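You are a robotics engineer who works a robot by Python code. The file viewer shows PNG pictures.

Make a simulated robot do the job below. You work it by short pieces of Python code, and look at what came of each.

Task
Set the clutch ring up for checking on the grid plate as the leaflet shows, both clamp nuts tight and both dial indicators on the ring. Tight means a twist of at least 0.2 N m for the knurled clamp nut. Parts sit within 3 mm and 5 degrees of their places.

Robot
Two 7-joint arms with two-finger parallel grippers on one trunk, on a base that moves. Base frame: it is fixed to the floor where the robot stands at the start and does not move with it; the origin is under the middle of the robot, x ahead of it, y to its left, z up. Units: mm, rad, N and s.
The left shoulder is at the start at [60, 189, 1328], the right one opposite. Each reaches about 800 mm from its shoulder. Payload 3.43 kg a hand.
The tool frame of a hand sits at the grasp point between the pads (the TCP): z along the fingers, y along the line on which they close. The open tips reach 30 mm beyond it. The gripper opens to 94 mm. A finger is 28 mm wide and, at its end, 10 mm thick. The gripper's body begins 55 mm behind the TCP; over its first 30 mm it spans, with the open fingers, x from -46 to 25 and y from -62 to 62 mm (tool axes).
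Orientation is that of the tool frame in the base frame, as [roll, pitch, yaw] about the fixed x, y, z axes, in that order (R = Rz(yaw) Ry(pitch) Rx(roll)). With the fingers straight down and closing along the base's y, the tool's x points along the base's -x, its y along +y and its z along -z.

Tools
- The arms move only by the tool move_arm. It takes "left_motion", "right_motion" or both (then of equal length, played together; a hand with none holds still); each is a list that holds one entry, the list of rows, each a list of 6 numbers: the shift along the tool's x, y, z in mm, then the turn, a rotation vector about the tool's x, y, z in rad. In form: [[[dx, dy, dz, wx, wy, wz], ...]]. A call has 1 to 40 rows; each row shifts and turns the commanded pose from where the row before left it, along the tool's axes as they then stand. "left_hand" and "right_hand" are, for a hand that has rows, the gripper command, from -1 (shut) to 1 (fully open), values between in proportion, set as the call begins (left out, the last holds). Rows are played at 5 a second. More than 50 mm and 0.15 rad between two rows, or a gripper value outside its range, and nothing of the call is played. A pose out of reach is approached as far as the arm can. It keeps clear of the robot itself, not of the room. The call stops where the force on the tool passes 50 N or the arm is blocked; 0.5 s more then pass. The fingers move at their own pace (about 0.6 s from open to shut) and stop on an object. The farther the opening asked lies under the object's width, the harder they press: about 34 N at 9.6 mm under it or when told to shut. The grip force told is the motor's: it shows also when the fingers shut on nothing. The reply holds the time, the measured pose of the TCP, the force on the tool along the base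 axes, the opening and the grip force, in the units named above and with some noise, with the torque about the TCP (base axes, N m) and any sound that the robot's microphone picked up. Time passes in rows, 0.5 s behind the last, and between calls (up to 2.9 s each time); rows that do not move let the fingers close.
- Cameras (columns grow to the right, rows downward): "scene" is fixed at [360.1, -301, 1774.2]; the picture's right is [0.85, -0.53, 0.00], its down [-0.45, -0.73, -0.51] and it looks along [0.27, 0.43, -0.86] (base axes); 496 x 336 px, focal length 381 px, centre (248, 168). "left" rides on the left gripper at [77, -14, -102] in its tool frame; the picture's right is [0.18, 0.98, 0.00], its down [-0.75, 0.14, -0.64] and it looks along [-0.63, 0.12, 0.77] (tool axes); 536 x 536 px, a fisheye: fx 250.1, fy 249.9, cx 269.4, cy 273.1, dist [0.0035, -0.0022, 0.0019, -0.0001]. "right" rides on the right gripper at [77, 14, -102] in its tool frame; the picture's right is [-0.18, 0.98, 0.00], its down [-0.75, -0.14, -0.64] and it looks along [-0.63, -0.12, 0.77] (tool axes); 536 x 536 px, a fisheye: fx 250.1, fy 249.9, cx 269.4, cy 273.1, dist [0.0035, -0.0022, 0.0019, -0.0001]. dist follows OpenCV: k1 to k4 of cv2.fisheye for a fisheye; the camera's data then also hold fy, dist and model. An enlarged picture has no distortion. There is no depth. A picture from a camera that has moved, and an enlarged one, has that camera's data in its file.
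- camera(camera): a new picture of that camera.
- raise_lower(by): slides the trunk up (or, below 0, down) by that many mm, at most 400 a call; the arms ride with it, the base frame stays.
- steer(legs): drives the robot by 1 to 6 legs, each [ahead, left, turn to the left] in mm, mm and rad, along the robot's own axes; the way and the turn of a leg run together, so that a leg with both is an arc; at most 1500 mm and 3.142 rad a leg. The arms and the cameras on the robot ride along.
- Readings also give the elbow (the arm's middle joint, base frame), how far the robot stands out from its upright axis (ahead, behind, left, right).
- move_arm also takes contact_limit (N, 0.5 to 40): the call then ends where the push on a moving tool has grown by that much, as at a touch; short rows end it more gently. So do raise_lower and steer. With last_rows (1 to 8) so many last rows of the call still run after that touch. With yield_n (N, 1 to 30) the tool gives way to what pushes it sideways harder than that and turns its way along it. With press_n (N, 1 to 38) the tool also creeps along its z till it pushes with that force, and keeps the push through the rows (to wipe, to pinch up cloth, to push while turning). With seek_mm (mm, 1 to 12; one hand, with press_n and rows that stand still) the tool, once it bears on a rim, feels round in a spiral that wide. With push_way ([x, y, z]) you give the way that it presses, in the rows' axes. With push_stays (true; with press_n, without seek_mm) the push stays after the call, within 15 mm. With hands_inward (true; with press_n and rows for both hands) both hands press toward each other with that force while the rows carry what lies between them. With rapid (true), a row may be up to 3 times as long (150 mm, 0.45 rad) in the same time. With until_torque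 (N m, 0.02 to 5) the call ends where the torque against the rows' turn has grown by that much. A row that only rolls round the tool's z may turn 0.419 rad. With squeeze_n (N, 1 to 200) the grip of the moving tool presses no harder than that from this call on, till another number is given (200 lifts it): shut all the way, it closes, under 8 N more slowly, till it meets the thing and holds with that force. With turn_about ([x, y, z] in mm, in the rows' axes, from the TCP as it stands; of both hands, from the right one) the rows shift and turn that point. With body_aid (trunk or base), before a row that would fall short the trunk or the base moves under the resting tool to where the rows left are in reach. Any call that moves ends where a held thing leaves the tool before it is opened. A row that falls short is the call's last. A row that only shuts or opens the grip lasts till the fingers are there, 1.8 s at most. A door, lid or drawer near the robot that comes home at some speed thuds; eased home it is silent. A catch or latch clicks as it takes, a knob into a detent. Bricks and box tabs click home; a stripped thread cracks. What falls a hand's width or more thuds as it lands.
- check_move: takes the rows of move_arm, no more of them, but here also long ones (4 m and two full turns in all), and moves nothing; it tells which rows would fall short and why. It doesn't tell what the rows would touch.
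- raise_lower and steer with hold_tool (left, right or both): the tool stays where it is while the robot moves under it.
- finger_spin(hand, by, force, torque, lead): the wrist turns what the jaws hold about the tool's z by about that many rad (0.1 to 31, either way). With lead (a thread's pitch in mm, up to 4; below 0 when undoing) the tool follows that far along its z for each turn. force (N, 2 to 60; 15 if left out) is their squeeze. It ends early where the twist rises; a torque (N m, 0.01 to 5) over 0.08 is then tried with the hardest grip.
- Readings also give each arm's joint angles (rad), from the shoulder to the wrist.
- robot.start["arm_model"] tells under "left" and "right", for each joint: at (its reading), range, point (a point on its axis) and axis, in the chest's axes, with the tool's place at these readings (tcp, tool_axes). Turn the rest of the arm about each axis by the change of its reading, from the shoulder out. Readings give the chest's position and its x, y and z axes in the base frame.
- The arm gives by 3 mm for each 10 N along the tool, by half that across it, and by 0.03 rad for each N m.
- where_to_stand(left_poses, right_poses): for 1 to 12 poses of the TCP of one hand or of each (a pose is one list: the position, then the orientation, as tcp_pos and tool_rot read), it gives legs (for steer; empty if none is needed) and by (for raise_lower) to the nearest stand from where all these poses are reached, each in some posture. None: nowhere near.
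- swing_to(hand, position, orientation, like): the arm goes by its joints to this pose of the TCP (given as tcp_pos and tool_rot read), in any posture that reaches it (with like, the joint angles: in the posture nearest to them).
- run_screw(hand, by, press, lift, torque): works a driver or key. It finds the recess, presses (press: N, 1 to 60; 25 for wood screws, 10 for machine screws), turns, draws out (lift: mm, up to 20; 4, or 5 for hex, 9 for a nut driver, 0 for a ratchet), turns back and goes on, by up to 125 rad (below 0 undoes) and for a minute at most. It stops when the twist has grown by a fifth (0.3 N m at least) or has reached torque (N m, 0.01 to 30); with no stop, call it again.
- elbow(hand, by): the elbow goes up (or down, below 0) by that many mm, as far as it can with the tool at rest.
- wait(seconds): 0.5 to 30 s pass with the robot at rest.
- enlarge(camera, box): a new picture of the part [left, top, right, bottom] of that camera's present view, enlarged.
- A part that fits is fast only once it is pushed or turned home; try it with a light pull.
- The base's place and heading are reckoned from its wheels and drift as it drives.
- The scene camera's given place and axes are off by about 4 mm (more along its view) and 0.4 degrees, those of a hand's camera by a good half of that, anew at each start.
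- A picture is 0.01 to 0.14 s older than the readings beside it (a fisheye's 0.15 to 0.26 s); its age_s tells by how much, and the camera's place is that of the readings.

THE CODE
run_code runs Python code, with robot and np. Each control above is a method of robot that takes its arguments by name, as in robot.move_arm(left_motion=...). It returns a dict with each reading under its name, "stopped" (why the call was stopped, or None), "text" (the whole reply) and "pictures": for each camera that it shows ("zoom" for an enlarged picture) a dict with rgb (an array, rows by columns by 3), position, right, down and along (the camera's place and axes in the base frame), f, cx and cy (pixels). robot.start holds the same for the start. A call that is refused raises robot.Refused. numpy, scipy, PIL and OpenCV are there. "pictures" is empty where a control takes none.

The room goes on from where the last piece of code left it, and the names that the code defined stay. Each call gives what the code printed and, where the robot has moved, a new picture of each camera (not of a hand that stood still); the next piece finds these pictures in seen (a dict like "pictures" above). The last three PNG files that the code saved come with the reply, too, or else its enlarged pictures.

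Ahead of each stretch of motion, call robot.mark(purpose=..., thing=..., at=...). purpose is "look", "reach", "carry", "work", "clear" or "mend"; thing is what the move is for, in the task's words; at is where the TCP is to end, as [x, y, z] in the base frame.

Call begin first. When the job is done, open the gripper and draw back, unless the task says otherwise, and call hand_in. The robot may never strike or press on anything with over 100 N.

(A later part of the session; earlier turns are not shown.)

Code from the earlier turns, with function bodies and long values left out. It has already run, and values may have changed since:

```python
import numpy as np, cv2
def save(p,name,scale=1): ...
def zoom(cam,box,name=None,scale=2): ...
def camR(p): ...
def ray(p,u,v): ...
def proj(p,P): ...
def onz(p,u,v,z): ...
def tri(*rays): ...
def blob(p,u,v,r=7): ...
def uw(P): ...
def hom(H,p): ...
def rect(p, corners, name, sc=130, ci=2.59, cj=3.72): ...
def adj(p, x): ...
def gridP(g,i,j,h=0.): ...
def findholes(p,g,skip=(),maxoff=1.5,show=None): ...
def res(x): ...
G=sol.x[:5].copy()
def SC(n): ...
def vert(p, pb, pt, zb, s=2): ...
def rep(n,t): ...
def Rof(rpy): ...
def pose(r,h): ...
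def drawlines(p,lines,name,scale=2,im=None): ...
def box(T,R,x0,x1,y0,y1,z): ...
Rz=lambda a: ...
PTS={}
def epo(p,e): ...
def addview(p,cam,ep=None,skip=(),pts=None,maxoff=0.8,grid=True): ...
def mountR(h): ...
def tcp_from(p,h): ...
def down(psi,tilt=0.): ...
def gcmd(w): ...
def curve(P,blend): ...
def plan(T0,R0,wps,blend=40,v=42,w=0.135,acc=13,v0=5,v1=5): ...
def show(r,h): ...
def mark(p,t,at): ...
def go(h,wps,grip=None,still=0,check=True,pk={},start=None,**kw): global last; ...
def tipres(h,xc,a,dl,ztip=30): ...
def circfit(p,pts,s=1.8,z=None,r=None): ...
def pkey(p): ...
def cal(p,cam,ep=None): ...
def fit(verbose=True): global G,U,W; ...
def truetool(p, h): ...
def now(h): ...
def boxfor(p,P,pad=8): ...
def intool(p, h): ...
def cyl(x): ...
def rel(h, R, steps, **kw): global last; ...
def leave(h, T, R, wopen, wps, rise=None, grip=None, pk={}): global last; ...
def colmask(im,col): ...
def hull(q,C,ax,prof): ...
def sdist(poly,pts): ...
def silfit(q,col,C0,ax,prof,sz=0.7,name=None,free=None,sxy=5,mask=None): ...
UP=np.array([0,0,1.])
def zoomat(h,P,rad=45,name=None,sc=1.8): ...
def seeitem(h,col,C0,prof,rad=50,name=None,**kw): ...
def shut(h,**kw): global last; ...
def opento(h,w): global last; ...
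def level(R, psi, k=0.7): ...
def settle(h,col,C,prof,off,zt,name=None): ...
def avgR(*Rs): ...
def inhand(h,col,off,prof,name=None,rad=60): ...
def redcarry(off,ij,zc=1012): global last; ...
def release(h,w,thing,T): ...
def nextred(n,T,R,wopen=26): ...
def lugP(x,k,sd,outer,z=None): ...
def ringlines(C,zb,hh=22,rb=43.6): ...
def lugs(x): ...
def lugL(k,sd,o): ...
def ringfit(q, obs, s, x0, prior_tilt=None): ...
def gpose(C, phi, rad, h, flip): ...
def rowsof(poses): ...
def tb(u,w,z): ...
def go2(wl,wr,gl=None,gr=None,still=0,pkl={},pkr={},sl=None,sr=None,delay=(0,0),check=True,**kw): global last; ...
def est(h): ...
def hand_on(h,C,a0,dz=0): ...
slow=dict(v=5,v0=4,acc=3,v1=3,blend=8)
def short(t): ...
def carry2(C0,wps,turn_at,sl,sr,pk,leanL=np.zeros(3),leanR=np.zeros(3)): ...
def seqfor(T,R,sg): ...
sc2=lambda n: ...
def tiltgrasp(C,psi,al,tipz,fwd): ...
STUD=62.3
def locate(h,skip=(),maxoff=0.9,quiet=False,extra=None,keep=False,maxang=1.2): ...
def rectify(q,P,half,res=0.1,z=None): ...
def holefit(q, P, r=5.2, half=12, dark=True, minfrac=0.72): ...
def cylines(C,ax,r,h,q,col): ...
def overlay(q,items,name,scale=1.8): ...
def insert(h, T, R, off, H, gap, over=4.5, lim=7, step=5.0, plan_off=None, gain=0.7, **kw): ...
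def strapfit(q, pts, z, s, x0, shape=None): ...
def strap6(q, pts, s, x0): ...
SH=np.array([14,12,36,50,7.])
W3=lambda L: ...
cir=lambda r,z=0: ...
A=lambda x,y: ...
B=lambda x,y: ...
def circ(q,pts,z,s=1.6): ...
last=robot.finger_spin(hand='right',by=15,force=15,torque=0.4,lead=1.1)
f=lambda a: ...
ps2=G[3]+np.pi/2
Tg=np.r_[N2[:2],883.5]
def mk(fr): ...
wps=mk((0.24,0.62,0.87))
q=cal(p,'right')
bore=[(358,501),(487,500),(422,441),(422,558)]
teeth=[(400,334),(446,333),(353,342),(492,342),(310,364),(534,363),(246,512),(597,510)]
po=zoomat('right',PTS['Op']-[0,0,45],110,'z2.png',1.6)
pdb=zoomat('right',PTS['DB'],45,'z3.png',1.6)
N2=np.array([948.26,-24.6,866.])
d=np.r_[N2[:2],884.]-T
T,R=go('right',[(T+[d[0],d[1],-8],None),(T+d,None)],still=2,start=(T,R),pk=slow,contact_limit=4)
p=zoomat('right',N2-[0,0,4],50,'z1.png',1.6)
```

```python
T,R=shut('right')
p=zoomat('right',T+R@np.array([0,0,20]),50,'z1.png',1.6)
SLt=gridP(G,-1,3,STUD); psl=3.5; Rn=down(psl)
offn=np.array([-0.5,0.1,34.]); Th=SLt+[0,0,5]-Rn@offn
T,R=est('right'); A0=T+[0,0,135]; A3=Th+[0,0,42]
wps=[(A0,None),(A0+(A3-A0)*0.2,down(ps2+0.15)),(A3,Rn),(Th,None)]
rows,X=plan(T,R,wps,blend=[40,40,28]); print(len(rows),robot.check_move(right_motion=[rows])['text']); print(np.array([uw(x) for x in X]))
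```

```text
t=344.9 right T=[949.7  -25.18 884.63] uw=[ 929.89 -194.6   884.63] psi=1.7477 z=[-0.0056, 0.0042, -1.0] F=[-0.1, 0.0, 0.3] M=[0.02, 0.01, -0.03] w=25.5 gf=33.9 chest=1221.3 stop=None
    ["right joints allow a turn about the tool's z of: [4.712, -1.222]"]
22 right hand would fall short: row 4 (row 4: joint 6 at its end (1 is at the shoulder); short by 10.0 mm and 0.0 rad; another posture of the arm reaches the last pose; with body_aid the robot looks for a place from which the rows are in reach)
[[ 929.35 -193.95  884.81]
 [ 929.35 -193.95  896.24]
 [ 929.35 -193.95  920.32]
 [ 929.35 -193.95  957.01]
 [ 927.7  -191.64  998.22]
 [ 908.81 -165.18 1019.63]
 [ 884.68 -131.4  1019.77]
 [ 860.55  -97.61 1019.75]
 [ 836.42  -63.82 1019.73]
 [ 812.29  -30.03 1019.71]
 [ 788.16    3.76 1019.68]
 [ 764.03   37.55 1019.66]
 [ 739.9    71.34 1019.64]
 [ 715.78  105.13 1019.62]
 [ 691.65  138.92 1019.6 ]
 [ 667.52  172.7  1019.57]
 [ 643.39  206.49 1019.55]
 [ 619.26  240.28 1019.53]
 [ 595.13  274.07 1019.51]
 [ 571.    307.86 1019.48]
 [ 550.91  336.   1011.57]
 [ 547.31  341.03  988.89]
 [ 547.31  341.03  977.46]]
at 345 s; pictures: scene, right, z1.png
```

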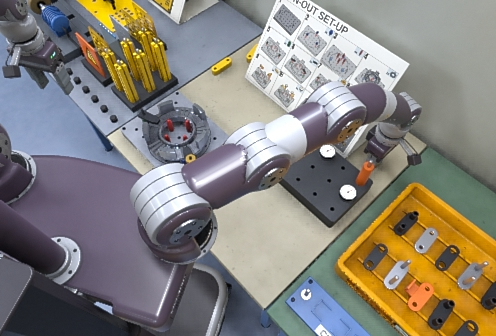

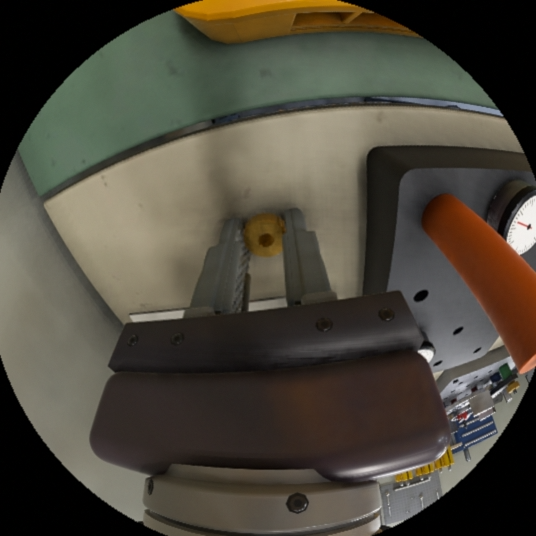

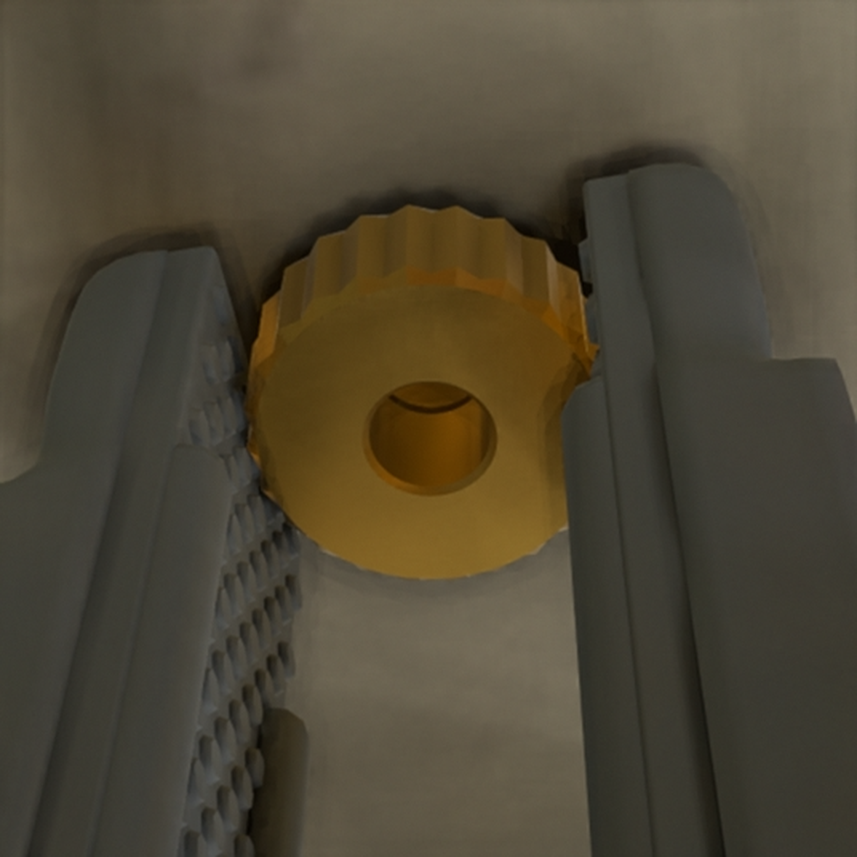

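```python
qt=intool(p,'right')
bore=[(362,439),(497,438),(430,380),(430,496)]
teeth=[(406,267),(458,268),(357,276),(506,280),(311,297),(551,305),(277,331),(585,340)]
for z in (17,18,19,20,21): print(z,circ(qt,bore,z),circ(qt,teeth,z+1))
zt=19.; offn=np.r_[circ(qt,teeth,zt+1)[0][:2],zt+16]; print(offn)
Th=SLt+[0,0,5]-Rn@offn; A3=Th+[0,0,42]; A0=T+tb(-28,22,135)
wps=[(T+[0,0,66],None),(A0,None),(A0+(A3-A0)*0.17,down(ps2+0.15)),(A3,Rn),(Th,None)]
mark('carry','knurled clamp nut',Th-[0,0,23])
T,R=go('right',wps,still=3,start=(T,R),pk=dict(blend=[30,40,40,28]))
T,R=locate('right'); print('nut bottom rel stud top',T+R@offn-SLt)
p=zoomat('right',T+R@np.array([0,0,32]),55,'z1.png',1.6)
Tl,Rl=locate('left'); pl=zoomat('left',SLt+[0,0,5],45,'z2.png',1.6)
```

```text
17 (array([2.82, 0.44, 4.79]), np.float64(0.02227028101521622)) (array([ 2.66,  0.29, 13.25]), np.float64(0.12697358090107969))
18 (array([2.2 , 0.31, 4.83]), np.float64(0.022452239908464122)) (array([ 2.04,  0.16, 13.35]), np.float64(0.12800261431860704))
19 (array([1.58, 0.17, 4.87]), np.float64(0.022634198527838656)) (array([ 1.42,  0.02, 13.46]), np.float64(0.12903164304513837))
20 (array([0.96, 0.04, 4.91]), np.float64(0.022816158387452212)) (array([ 0.8 , -0.11, 13.57]), np.float64(0.13006066332338584))
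21 (array([ 0.34, -0.1 ,  4.95]), np.float64(0.022998118348499297)) (array([ 0.18, -0.25, 13.68]), np.float64(0.131089691751189))
[ 1.42  0.02 35.  ]
t=350.7 right T=[472.76 430.1  977.88] uw=[542.05 338.63 977.88] psi=-2.7822 z=[0.0069, -0.001, -1.0] F=[-0.6, 0.5, -1.4] M=[-0.02, 0.03, -0.02] w=25.5 gf=33.8 chest=1221.9 stop=None
    ["right joints allow a turn about the tool's z of: [5.061, -0.873]"]
holes [(0, 3), (1, 3), (2, -3), (2, 2), (2, 3)] max mm 0.03 dv [-0.29  0.34 -0.15] [-0.41 -1.4  -0.89] T [472.47 430.54 978.24] z [0.0062, 0.0006, -1.0] psi -2.7824
nut bottom rel stud top [-3.05 -2.1   4.79]
holes [(-2, -3), (-2, -2), (-2, 3)] max mm 0.06 dv [ 0.66  0.09 -0.15] [0.2  1.02 0.19] T [ 313.84  495.49 1094.95] z [-0.003, 0.002, -1.0] psi 0.7211
at 351 s; pictures: scene, right, z1.png, z2.png
```

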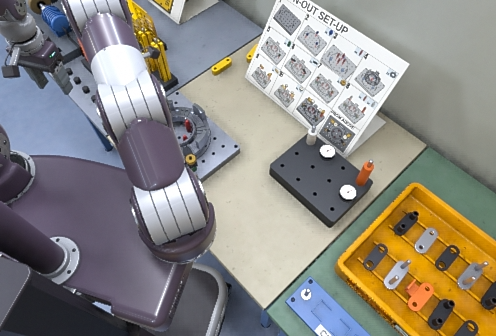

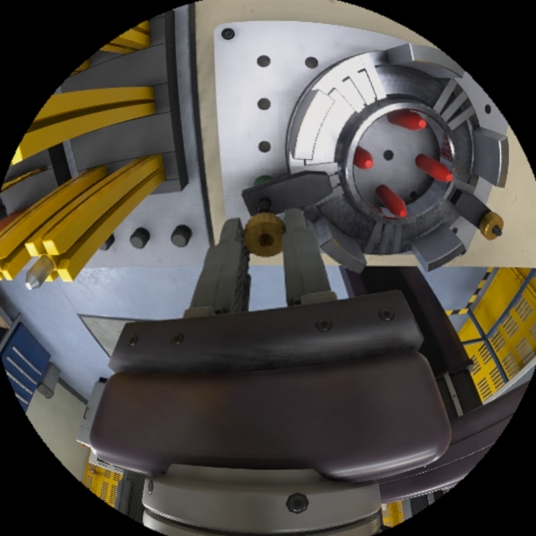

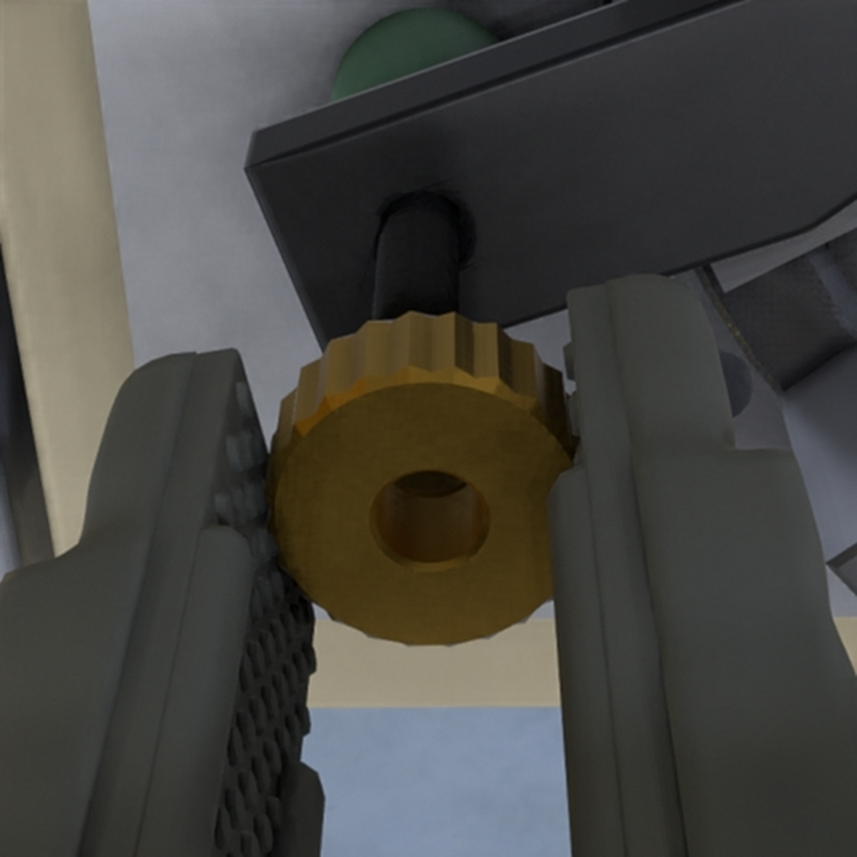

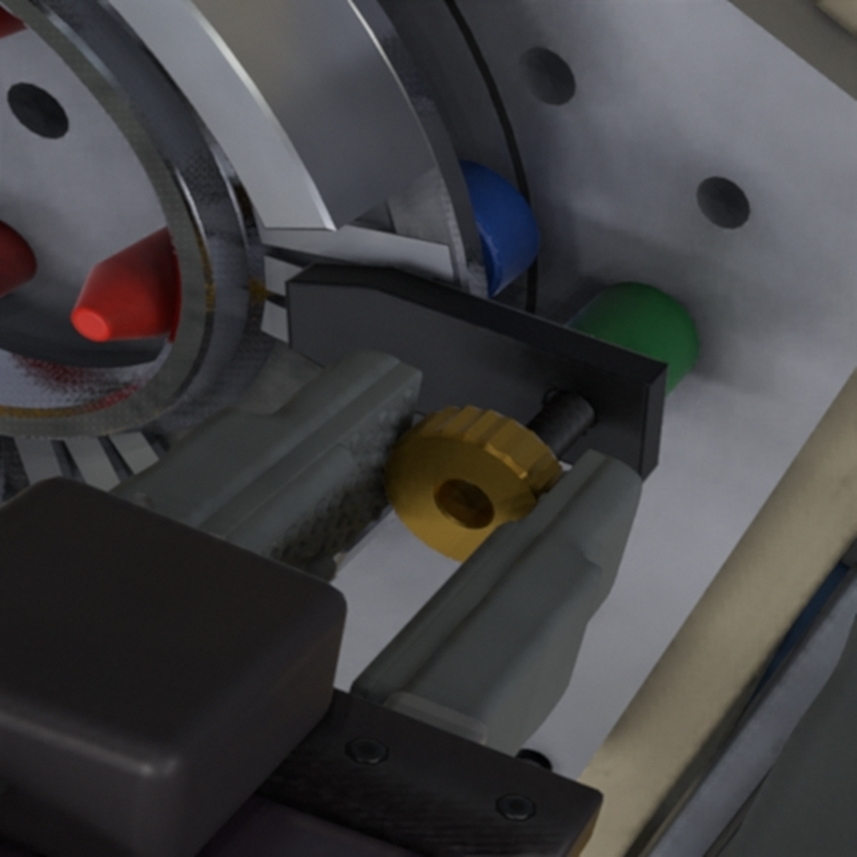

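```python
ql=cal(pl,'left'); qr=cal(p,'right')
X,e=tri(ray(qr,430.5/1.6,519.5/1.6),ray(ql,464/1.6,503.5/1.6)); print(X,e,R.T@(X-T))
offn0=offn.copy(); o=R.T@(X-T); offn=np.r_[(o[:2]+offn0[:2])/2,(o[2]+19)/2+16]; print(offn)
d=SLt-(T+R@offn); d0=SLt-(T+R@offn0); lat=d-0.2*d0; print(d,lat)
rel('right',R,[[lat[0]*.6,lat[1]*.6,-0.8],[lat[0]*.4,lat[1]*.4,-0.8],[0,0,-0.8],[0,0,-1],[0,0,-1.2]]+[[0,0,-1.5]]*3+[[0,0,-3]]*5+[[0,0,-1.5]]*2,contact_limit=3.5)
T,R=locate('right'); print('nut bottom rel stud top',T+R@offn-SLt)
pl=zoomat('left',SLt+[0,0,5],45,'z2.png',1.6)
```

```text
[473.9  430.92 958.67] [np.float64(0.011234667319794885), np.float64(0.011234667319666703)] [ 1.36  0.12 19.59]
[ 1.39  0.07 35.29]
[ 3.06  2.16 -4.5 ] [ 2.45  1.74 -3.54]
t=354.0 right T=[474.81 431.21 954.76] uw=[544.27 339.36 954.76] psi=-2.7837 z=[0.0057, -0.0, -1.0] F=[-1.2, 0.3, -1.0] M=[0.03, -0.01, 0.02] w=25.2 gf=34.2 chest=1221.9 stop=stopped in row 14 (right hand): the force on the tool changed by as much as was asked; the commanded pose now lies on the row's line, as far along as the tool got
    ["right joints allow a turn about the tool's z of: [5.061, -0.873]", "stopped in row 14 (right hand): the force on the tool changed by as much as was asked; the commanded pose now lies on the row's line, as far along as the tool got"]
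holes [(0, 3), (1, 3), (2, -3), (2, 2), (2, 3)] max mm 0.03 dv [-1.3  -0.59 -0.6 ] [ 1.02  0.56 -1.38] T [475.53 432.6  954.77] z [0.0066, 0.0006, -1.0] psi -2.7823
nut bottom rel stud top [  0.01  -0.1  -18.98]
at 354 s; pictures: scene, right, z2.png
```

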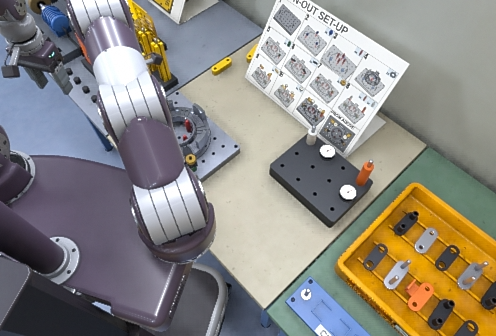

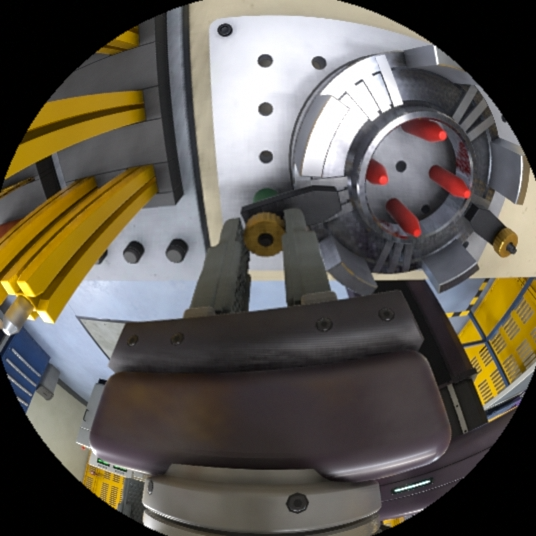

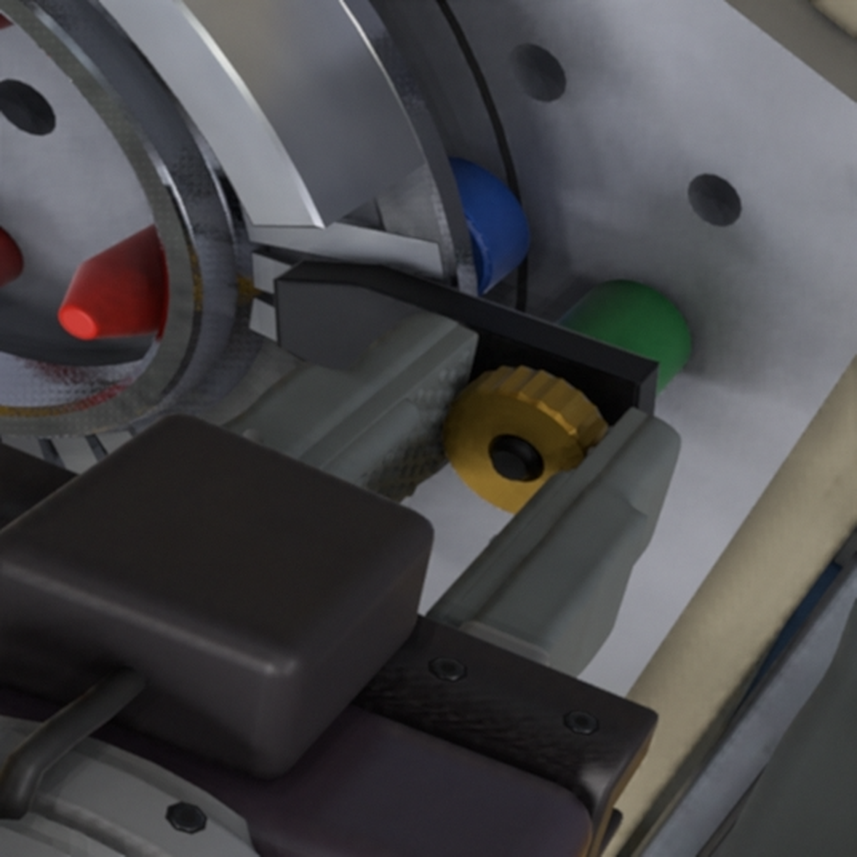

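```python
mark('work','knurled clamp nut',T-[0,0,1])
st=[0.15,0.3]+[0.39]*6+[0.25,0.1]; print(sum(st))
rows=[[0.]*6]+[[0,0,0,0,0,a] for a in st]+[[0.]*6]
print(short(robot.check_move(right_motion=[rows])['text']))
last=robot.move_arm(right_motion=[rows],press_n=4,until_torque=0.25,turn_about=[float(offn[0]),0.,0.]); T,R=show(last,'right')
T,R=locate('right'); print('nut bottom rel stud top',T+R@offn-SLt, R.T@(SLt-T))
```

```text
3.14
ok
t=356.6 right T=[479.3  434.29 953.11] uw=[549.23 341.58 953.11] psi=0.3564 z=[0.0059, -0.0036, -1.0] F=[-2.5, -3.4, 2.4] M=[-0.08, 0.1, 0.07] w=25.2 gf=34.2 chest=1220.6 stop=None
    ["right joints allow a turn about the tool's z of: [1.92, -4.014]"]
holes [(-2, -3), (-2, 2), (-2, 3), (1, 3), (2, 3)] max mm 0.12 dv [-1.67 -0.17 -1.23] [  1.03  12.02 -19.14] T [478.34 433.94 953.85] z [0.0054, -0.0069, -1.0] psi 0.3788
nut bottom rel stud top [  0.14   0.11 -19.91] [ 1.51 -0.15 15.39]
at 357 s; pictures: scene, right, 1144_zoom.png, 1145_zoom.png, 1146_zoom.png
```

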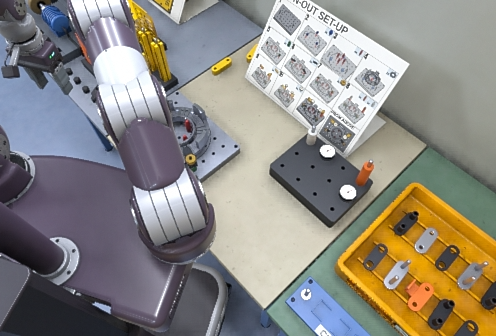

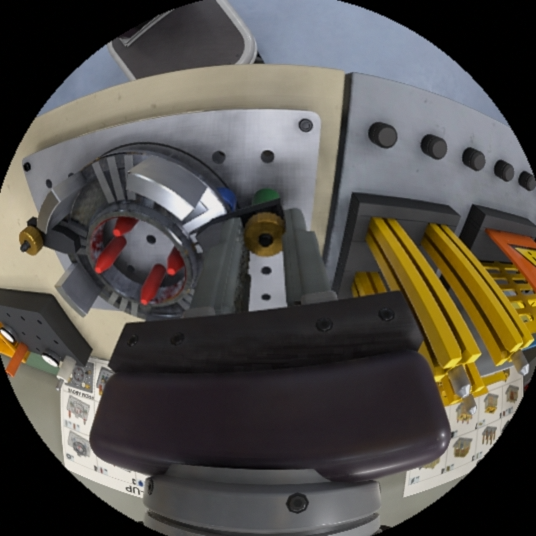

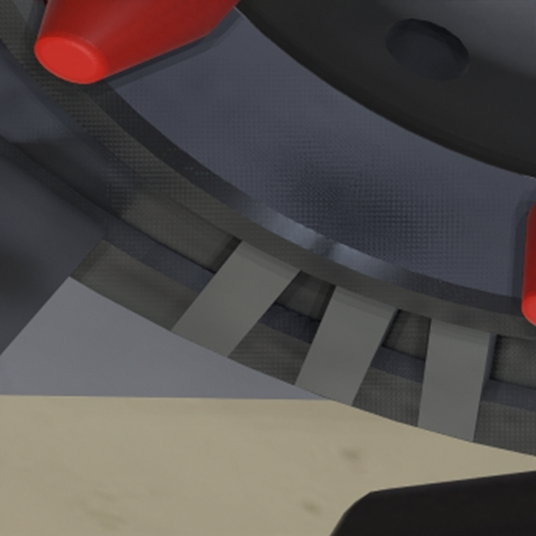

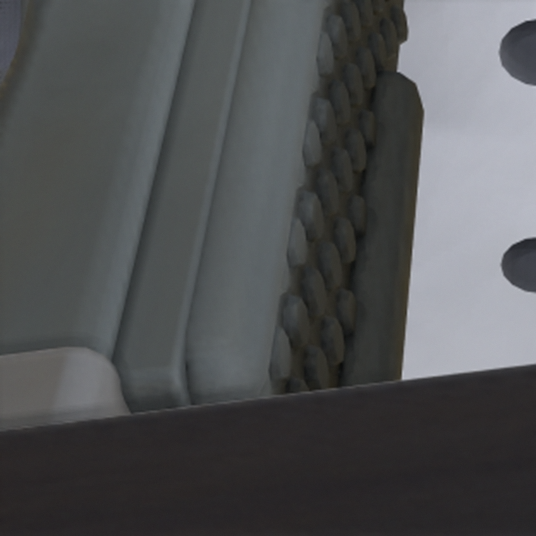

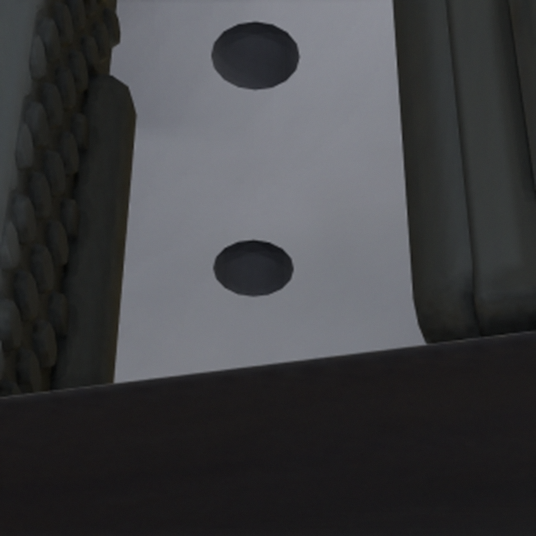

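```python
T,R=now('right')
sh=R.T@np.array([-1.6,-0.75,0.])
rows=[[0.]*6,[float(sh[0]),float(sh[1]),0,0,0,-0.14]]+[[0,0,0,0,0,-a] for a in [0.3]+[0.39]*6+[0.25,0.1]]
mark('work','knurled clamp nut',SLt+[0,0,10])
last=robot.move_arm(right_motion=[rows],right_hand=gcmd(36)); T,R=show(last,'right'); print(R.T@(SLt-T))
last=robot.finger_spin(hand='right',by=31,force=15,torque=0.4,lead=1.25); T,R=show(last,'right'); print(last['right_joint angles'])
T,R=locate('right'); print(R.T@(SLt-T))
p=zoomat('right',gridP(G,-1,3,48),60,'z1.png',1.6)
pl=zoomat('left',SLt+[0,0,5],45,'z2.png',1.6)
```

```text
t=360.4 right T=[476.92 433.3  952.99] uw=[546.72 341.03 952.99] psi=-2.7864 z=[0.0033, -0.0032, -1.0] F=[0.9, -0.5, -0.4] M=[0.01, 0.0, 0.03] w=36.7 gf=0.0 chest=1222.3 stop=None
    ["right joints allow a turn about the tool's z of: [5.061, -0.873]"]
[ 0.06  0.14 14.53]
t=419.7 right T=[476.12 432.44 949.71] uw=[545.77 340.33 949.71] psi=-1.2388 z=[0.0015, -0.0025, -1.0] F=[0.6, 0.4, 0.1] M=[-0.01, 0.0, -0.01] w=40.4 gf=0.2 chest=1222.3 stop=None
    ['fingers rolled: 20.42', 'strokes: 7']
[-0.681, 0.778, 0.445, 1.299, -0.002, 0.621, 2.635]
holes [(-2, 3), (0, 3), (1, 3), (2, 2), (2, 3)] max mm 0.03 dv [ 0.67  0.15 -0.09] [-0.23  0.1   0.57] T [476.82 432.46 949.89] z [0.002, -0.0026, -1.0] psi -1.2392
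[ 0.59  0.45 11.43]
at 420 s; pictures: scene, right, z1.png, z2.png
```

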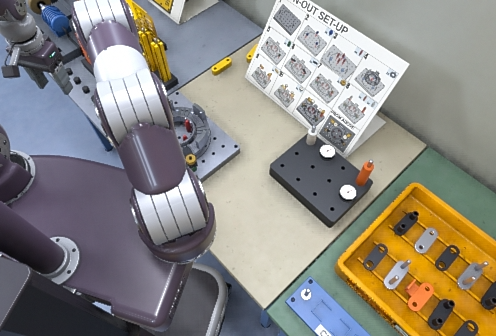

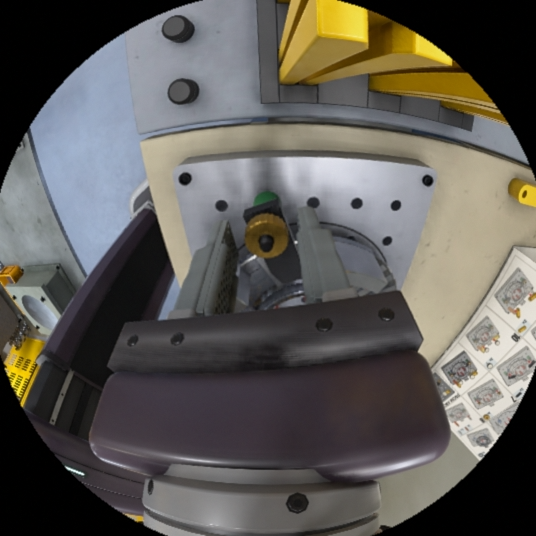

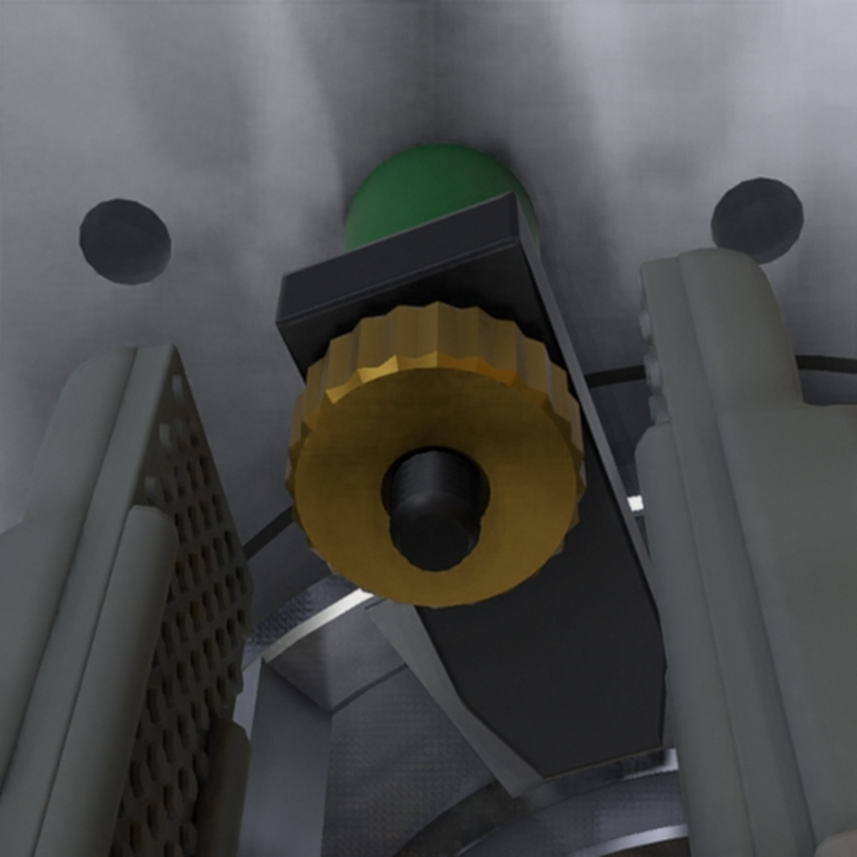

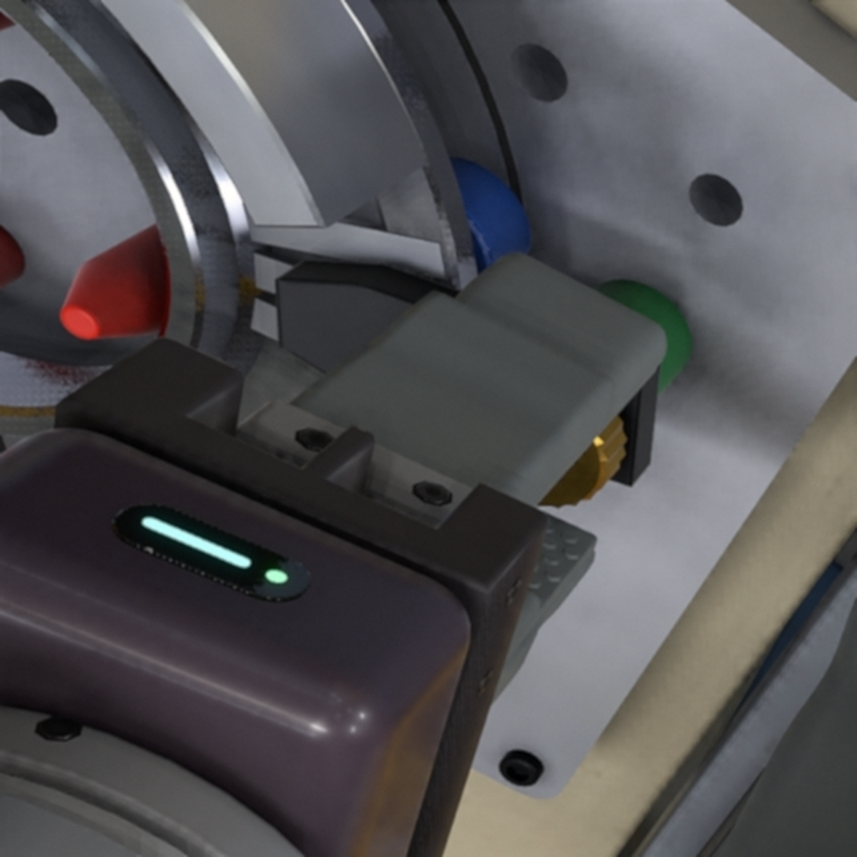

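```python
print(last['text'].split('stops so far')[1])
q=cal(p,'right')
teeth=[(437,351),(394,354),(479,354),(355,367),(518,370),(286,488),(586,484)]
for z in (930,931,932): print(z,circ(q,teeth,z-1)[0][:2]-SLt[:2],circ(q,teeth,z-1))
print('camera',uw(q['position']))
pp=zoom('right',[250,0,430,180],'z1.png',1.6)
ps_=zoom('scene',[60,0,200,110],'z2.png',2.2)
pl=robot.camera(camera='left')['pictures']['left']; save(pl,'z3.png',2)
```

```text
: 2, the hardest at 52 N
fingers rolled: 20.42
strokes: 7
930 [-0.01 -0.05] (array([477.06, 433.08,  13.41]), np.float64(0.18110937401671912))
931 [-0.09  0.58] (array([476.98, 433.72,  13.31]), np.float64(0.1796725847955436))
932 [-0.17  1.21] (array([476.9 , 434.35,  13.2 ]), np.float64(0.17823579555434144))
camera [ 551.1   421.1  1055.05]
at 420 s; pictures: z1.png, z2.png, z3.png
```

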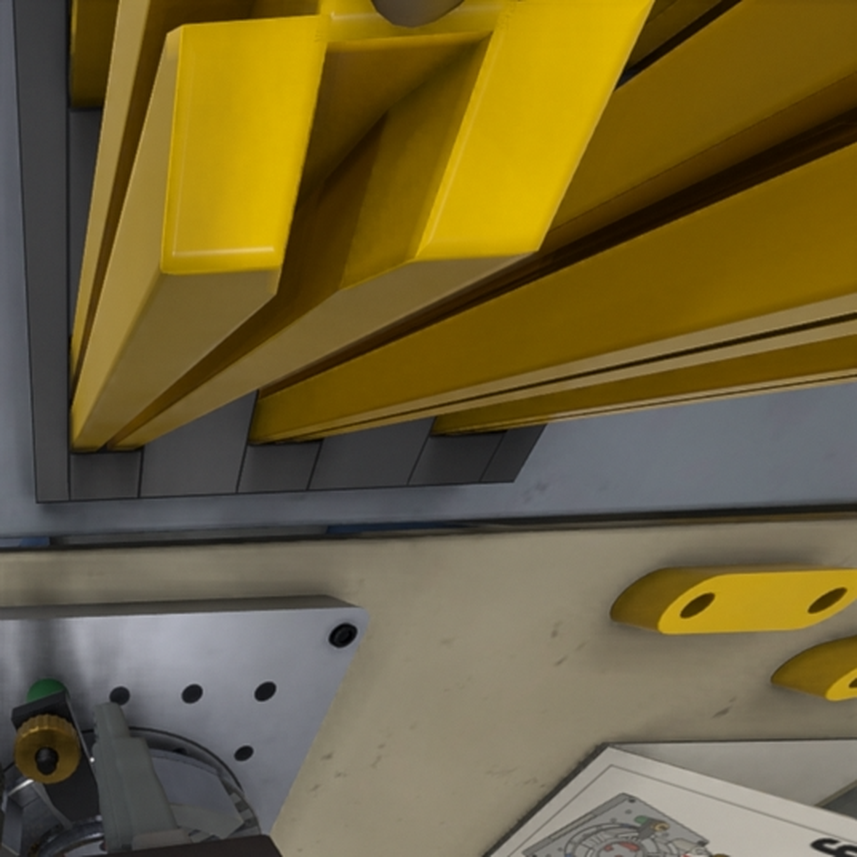

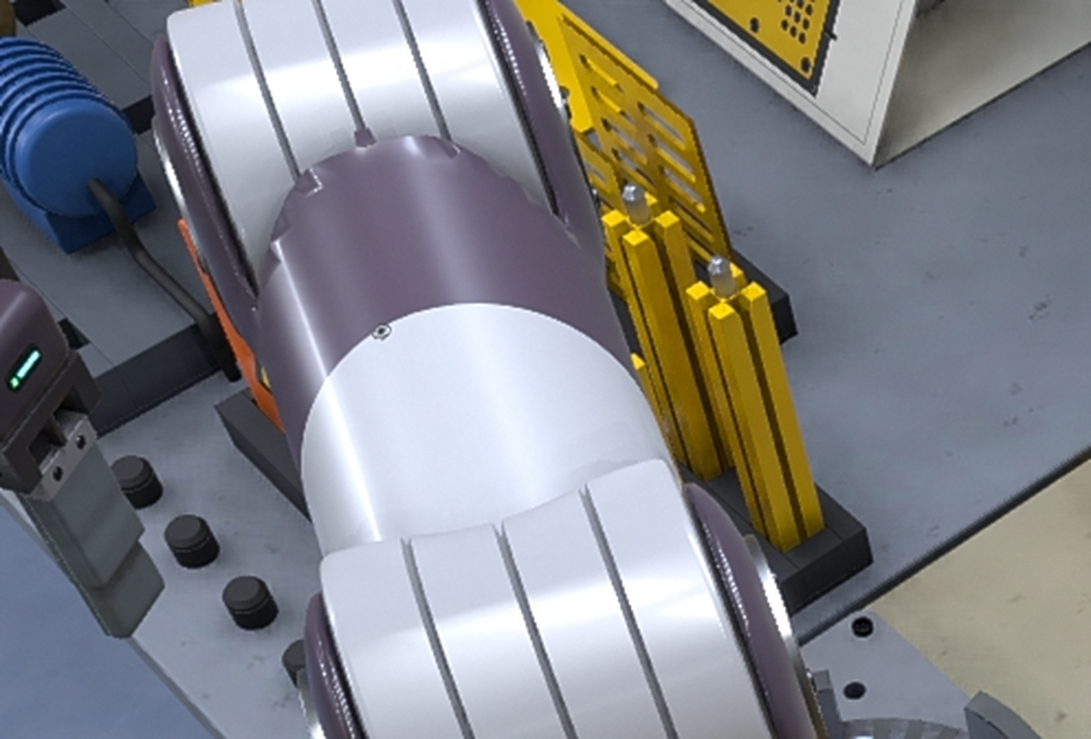

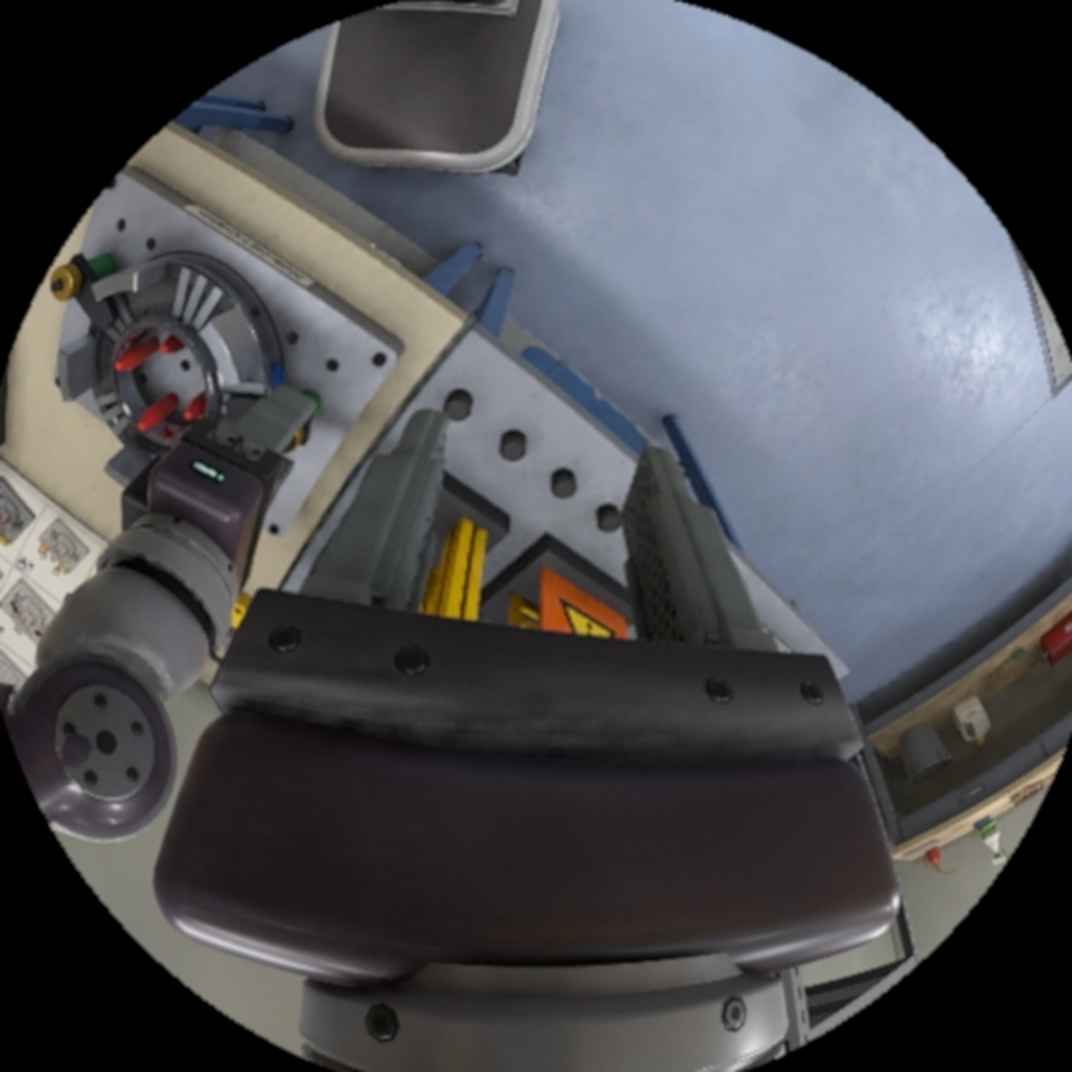

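```python
mark('work','knurled clamp nut',T)
rows=[[0,0,0,0,0,-a] for a in [0.1,0.25]+[0.39]*8+[0.25,0.1]]
last=robot.move_arm(right_motion=[rows]); T,R=show(last,'right')
last=robot.finger_spin(hand='right',by=3.1,force=15,torque=0.4,lead=1.0); T,R=show(last,'right'); print(last['right_joint angles'])
T,R=locate('right'); print(R.T@(SLt-T))
p=zoomat('right',gridP(G,-1,3,48),60,'z1.png',1.6)
pl=zoomat('left',SLt+[0,0,5],45,'z2.png',1.6)
```

```text
t=422.7 right T=[476.18 433.13 949.5 ] uw=[545.96 341.   949.5 ] psi=2.5869 z=[0.002, -0.0015, -1.0] F=[0.4, -0.2, 0.2] M=[-0.03, 0.03, 0.0] w=40.4 gf=0.0 chest=1222.3 stop=None
    ["right joints allow a turn about the tool's z of: [4.189, -1.745]"]
t=431.0 right T=[477.68 435.32 949.16] uw=[547.83 342.88 949.16] psi=-0.5101 z=[0.0006, -0.0024, -1.0] F=[-0.1, -0.3, 0.4] M=[0.0, 0.01, -0.01] w=40.4 gf=0.0 chest=1222.3 stop=None
    ['fingers rolled: 3.107', 'strokes: 2']
[-0.681, 0.777, 0.456, 1.281, 0.0, 0.628, 1.908]
holes [(-2, 2), (-2, 3), (2, 3)] max mm 0.01 dv [-1.63  0.37 -0.3 ] [-0.48 -2.22  0.01] T [476.56 433.75 949.67] z [-0.0001, -0.004, -1.0] psi -0.5116
[-0.73 -0.24 11.21]
at 431 s; pictures: scene, right, z1.png, z2.png
```

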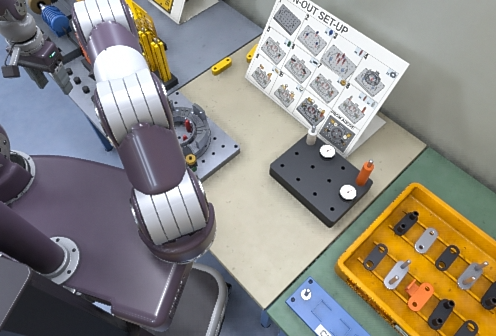

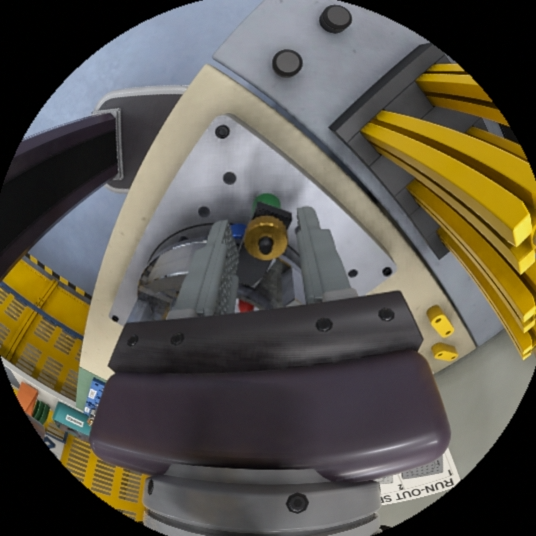

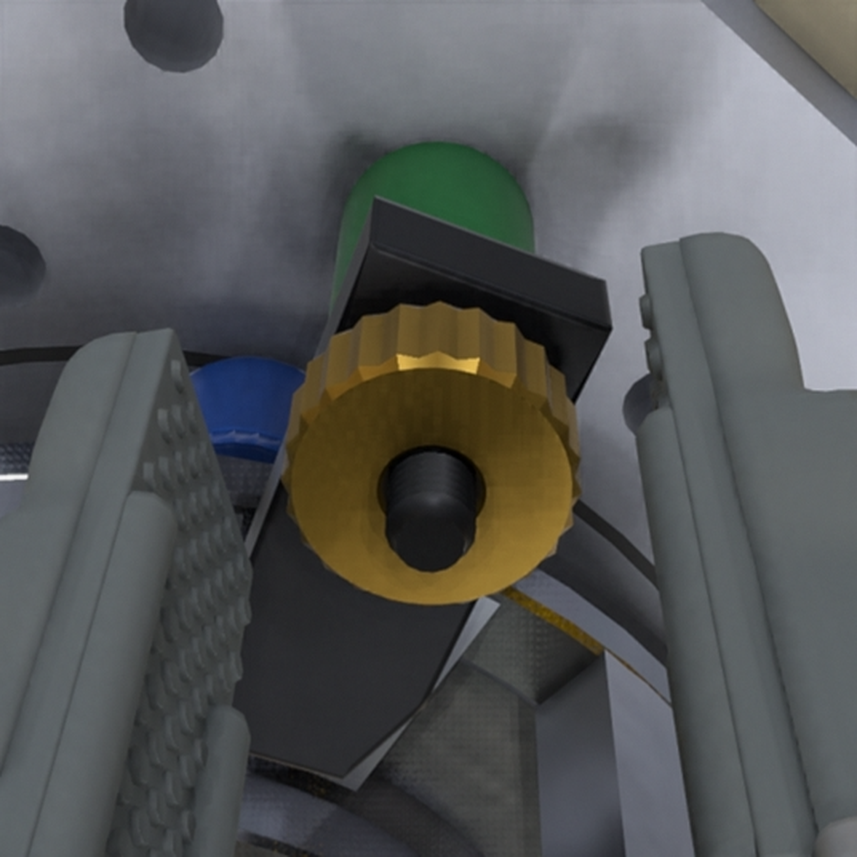

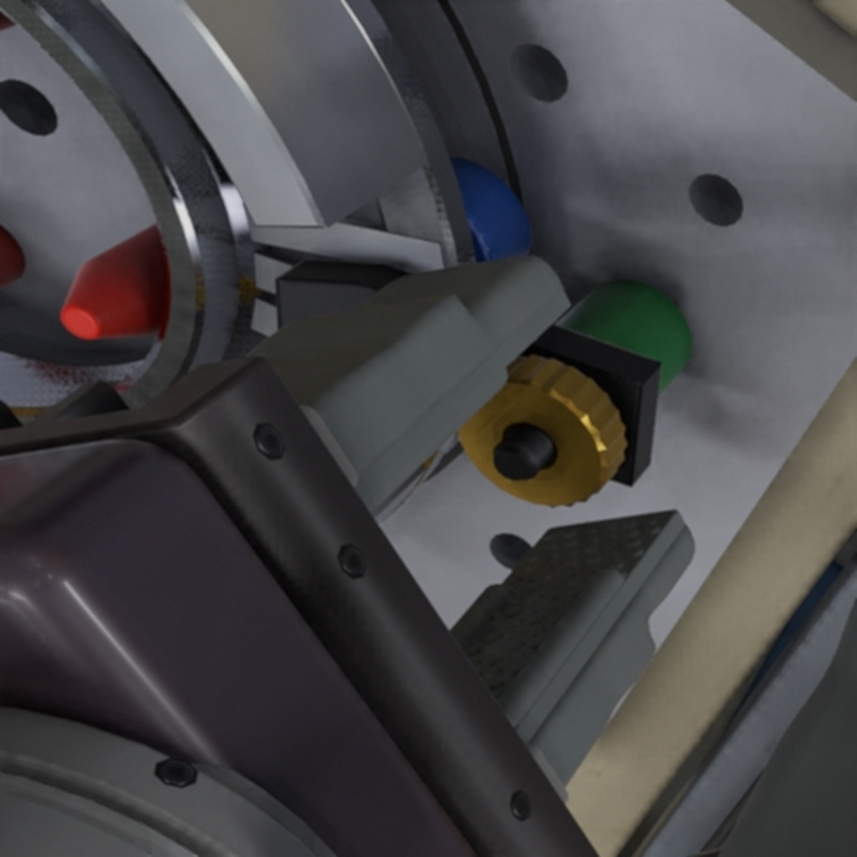

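```python
q=cal(p,'right')
teeth=[(439,351),(397,353),(480,357),(355,366),(517,373),(281,480),(581,490)]
for z in (929,930,931): print(z,circ(q,teeth,z-1)[0][:2]-SLt[:2],circ(q,teeth,z-1))
print(tri(ray(q,430.5/1.6,546/1.6),(SLt,UP)))
sp=[None,(612,329),(372,247),(425,706),None,(343,778),None]
print(strapfit(q,sp,G[2]+38,1.6,np.r_[SLt[:2],G[3]-1.25],shape=SH*0.99)[:2]-SLt[:2])
```

```text
929 [ 0.5  -0.43] (array([477.58, 432.71,  13.54]), np.float64(0.08445029816794758))
930 [0.02 0.  ] (array([477.09, 433.14,  13.43]), np.float64(0.08378457563336461))
931 [-0.47  0.43] (array([476.61, 433.57,  13.32]), np.float64(0.08311885309550604))
(array([477.09, 433.15, 938.46]), [np.float64(0.02197053996537279), np.float64(0.02197053996531637)])
strap [478.45 432.79  -1.07] dir -71.41 max px 1.6
[ 1.37 -0.35]
at 431 s; pictures: none, as the robot has not moved
```

```python
import os,glob
fs=sorted(glob.glob('*_zoom.png'),key=lambda f:int(f.split('_')[0])); print(os.getcwd(),len(fs),fs[-45:])
```

```text
/workdir/runs/start0 0 []
at 431 s; pictures: none, as the robot has not moved
```

```python
pl_prev=pl
mark('work','knurled clamp nut',T)
rows=[[0,0,0,0,0,-a] for a in [0.1,0.25]+[0.39]*6+[0.25,0.1]]
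last=robot.move_arm(right_motion=[rows]); T,R=show(last,'right')
last=robot.finger_spin(hand='right',by=3.1,force=25,torque=0.4,lead=1.0); T,R=show(last,'right'); print(last['right_joint angles'])
T,R=locate('right'); print(R.T@(SLt-T))
p=zoomat('right',gridP(G,-1,3,48),60,'z1.png',1.6)
pl=zoomat('left',SLt+[0,0,5],45,'z2.png',1.6)
```

```text
t=433.4 right T=[475.87 433.19 949.8 ] uw=[545.66 341.11 949.8 ] psi=2.5236 z=[-0.0044, -0.0026, -1.0] F=[0.1, 0.7, -0.8] M=[0.0, 0.05, 0.01] w=40.4 gf=0.0 chest=1222.3 stop=None
    ["right joints allow a turn about the tool's z of: [4.014, -1.745]"]
t=443.0 right T=[476.24 431.64 948.36] uw=[545.75 339.52 948.36] psi=-0.5781 z=[0.0016, -0.0013, -1.0] F=[-0.2, 0.1, -0.5] M=[0.01, 0.02, 0.0] w=40.3 gf=0.2 chest=1222.3 stop=None
    ['fingers rolled: 3.107', 'strokes: 2']
[-0.679, 0.766, 0.473, 1.281, -0.003, 0.623, 1.974]
holes [(-2, 2), (-2, 3), (2, 3)] max mm 0.03 dv [ 0.77  1.06 -0.21] [-1.28  0.88 -0.54] T [477.45 431.72 949.31] z [0.0027, -0.0019, -1.0] psi -0.5771
[ 1.12  0.99 10.84]
at 443 s; pictures: scene, right, z1.png, z2.png
```

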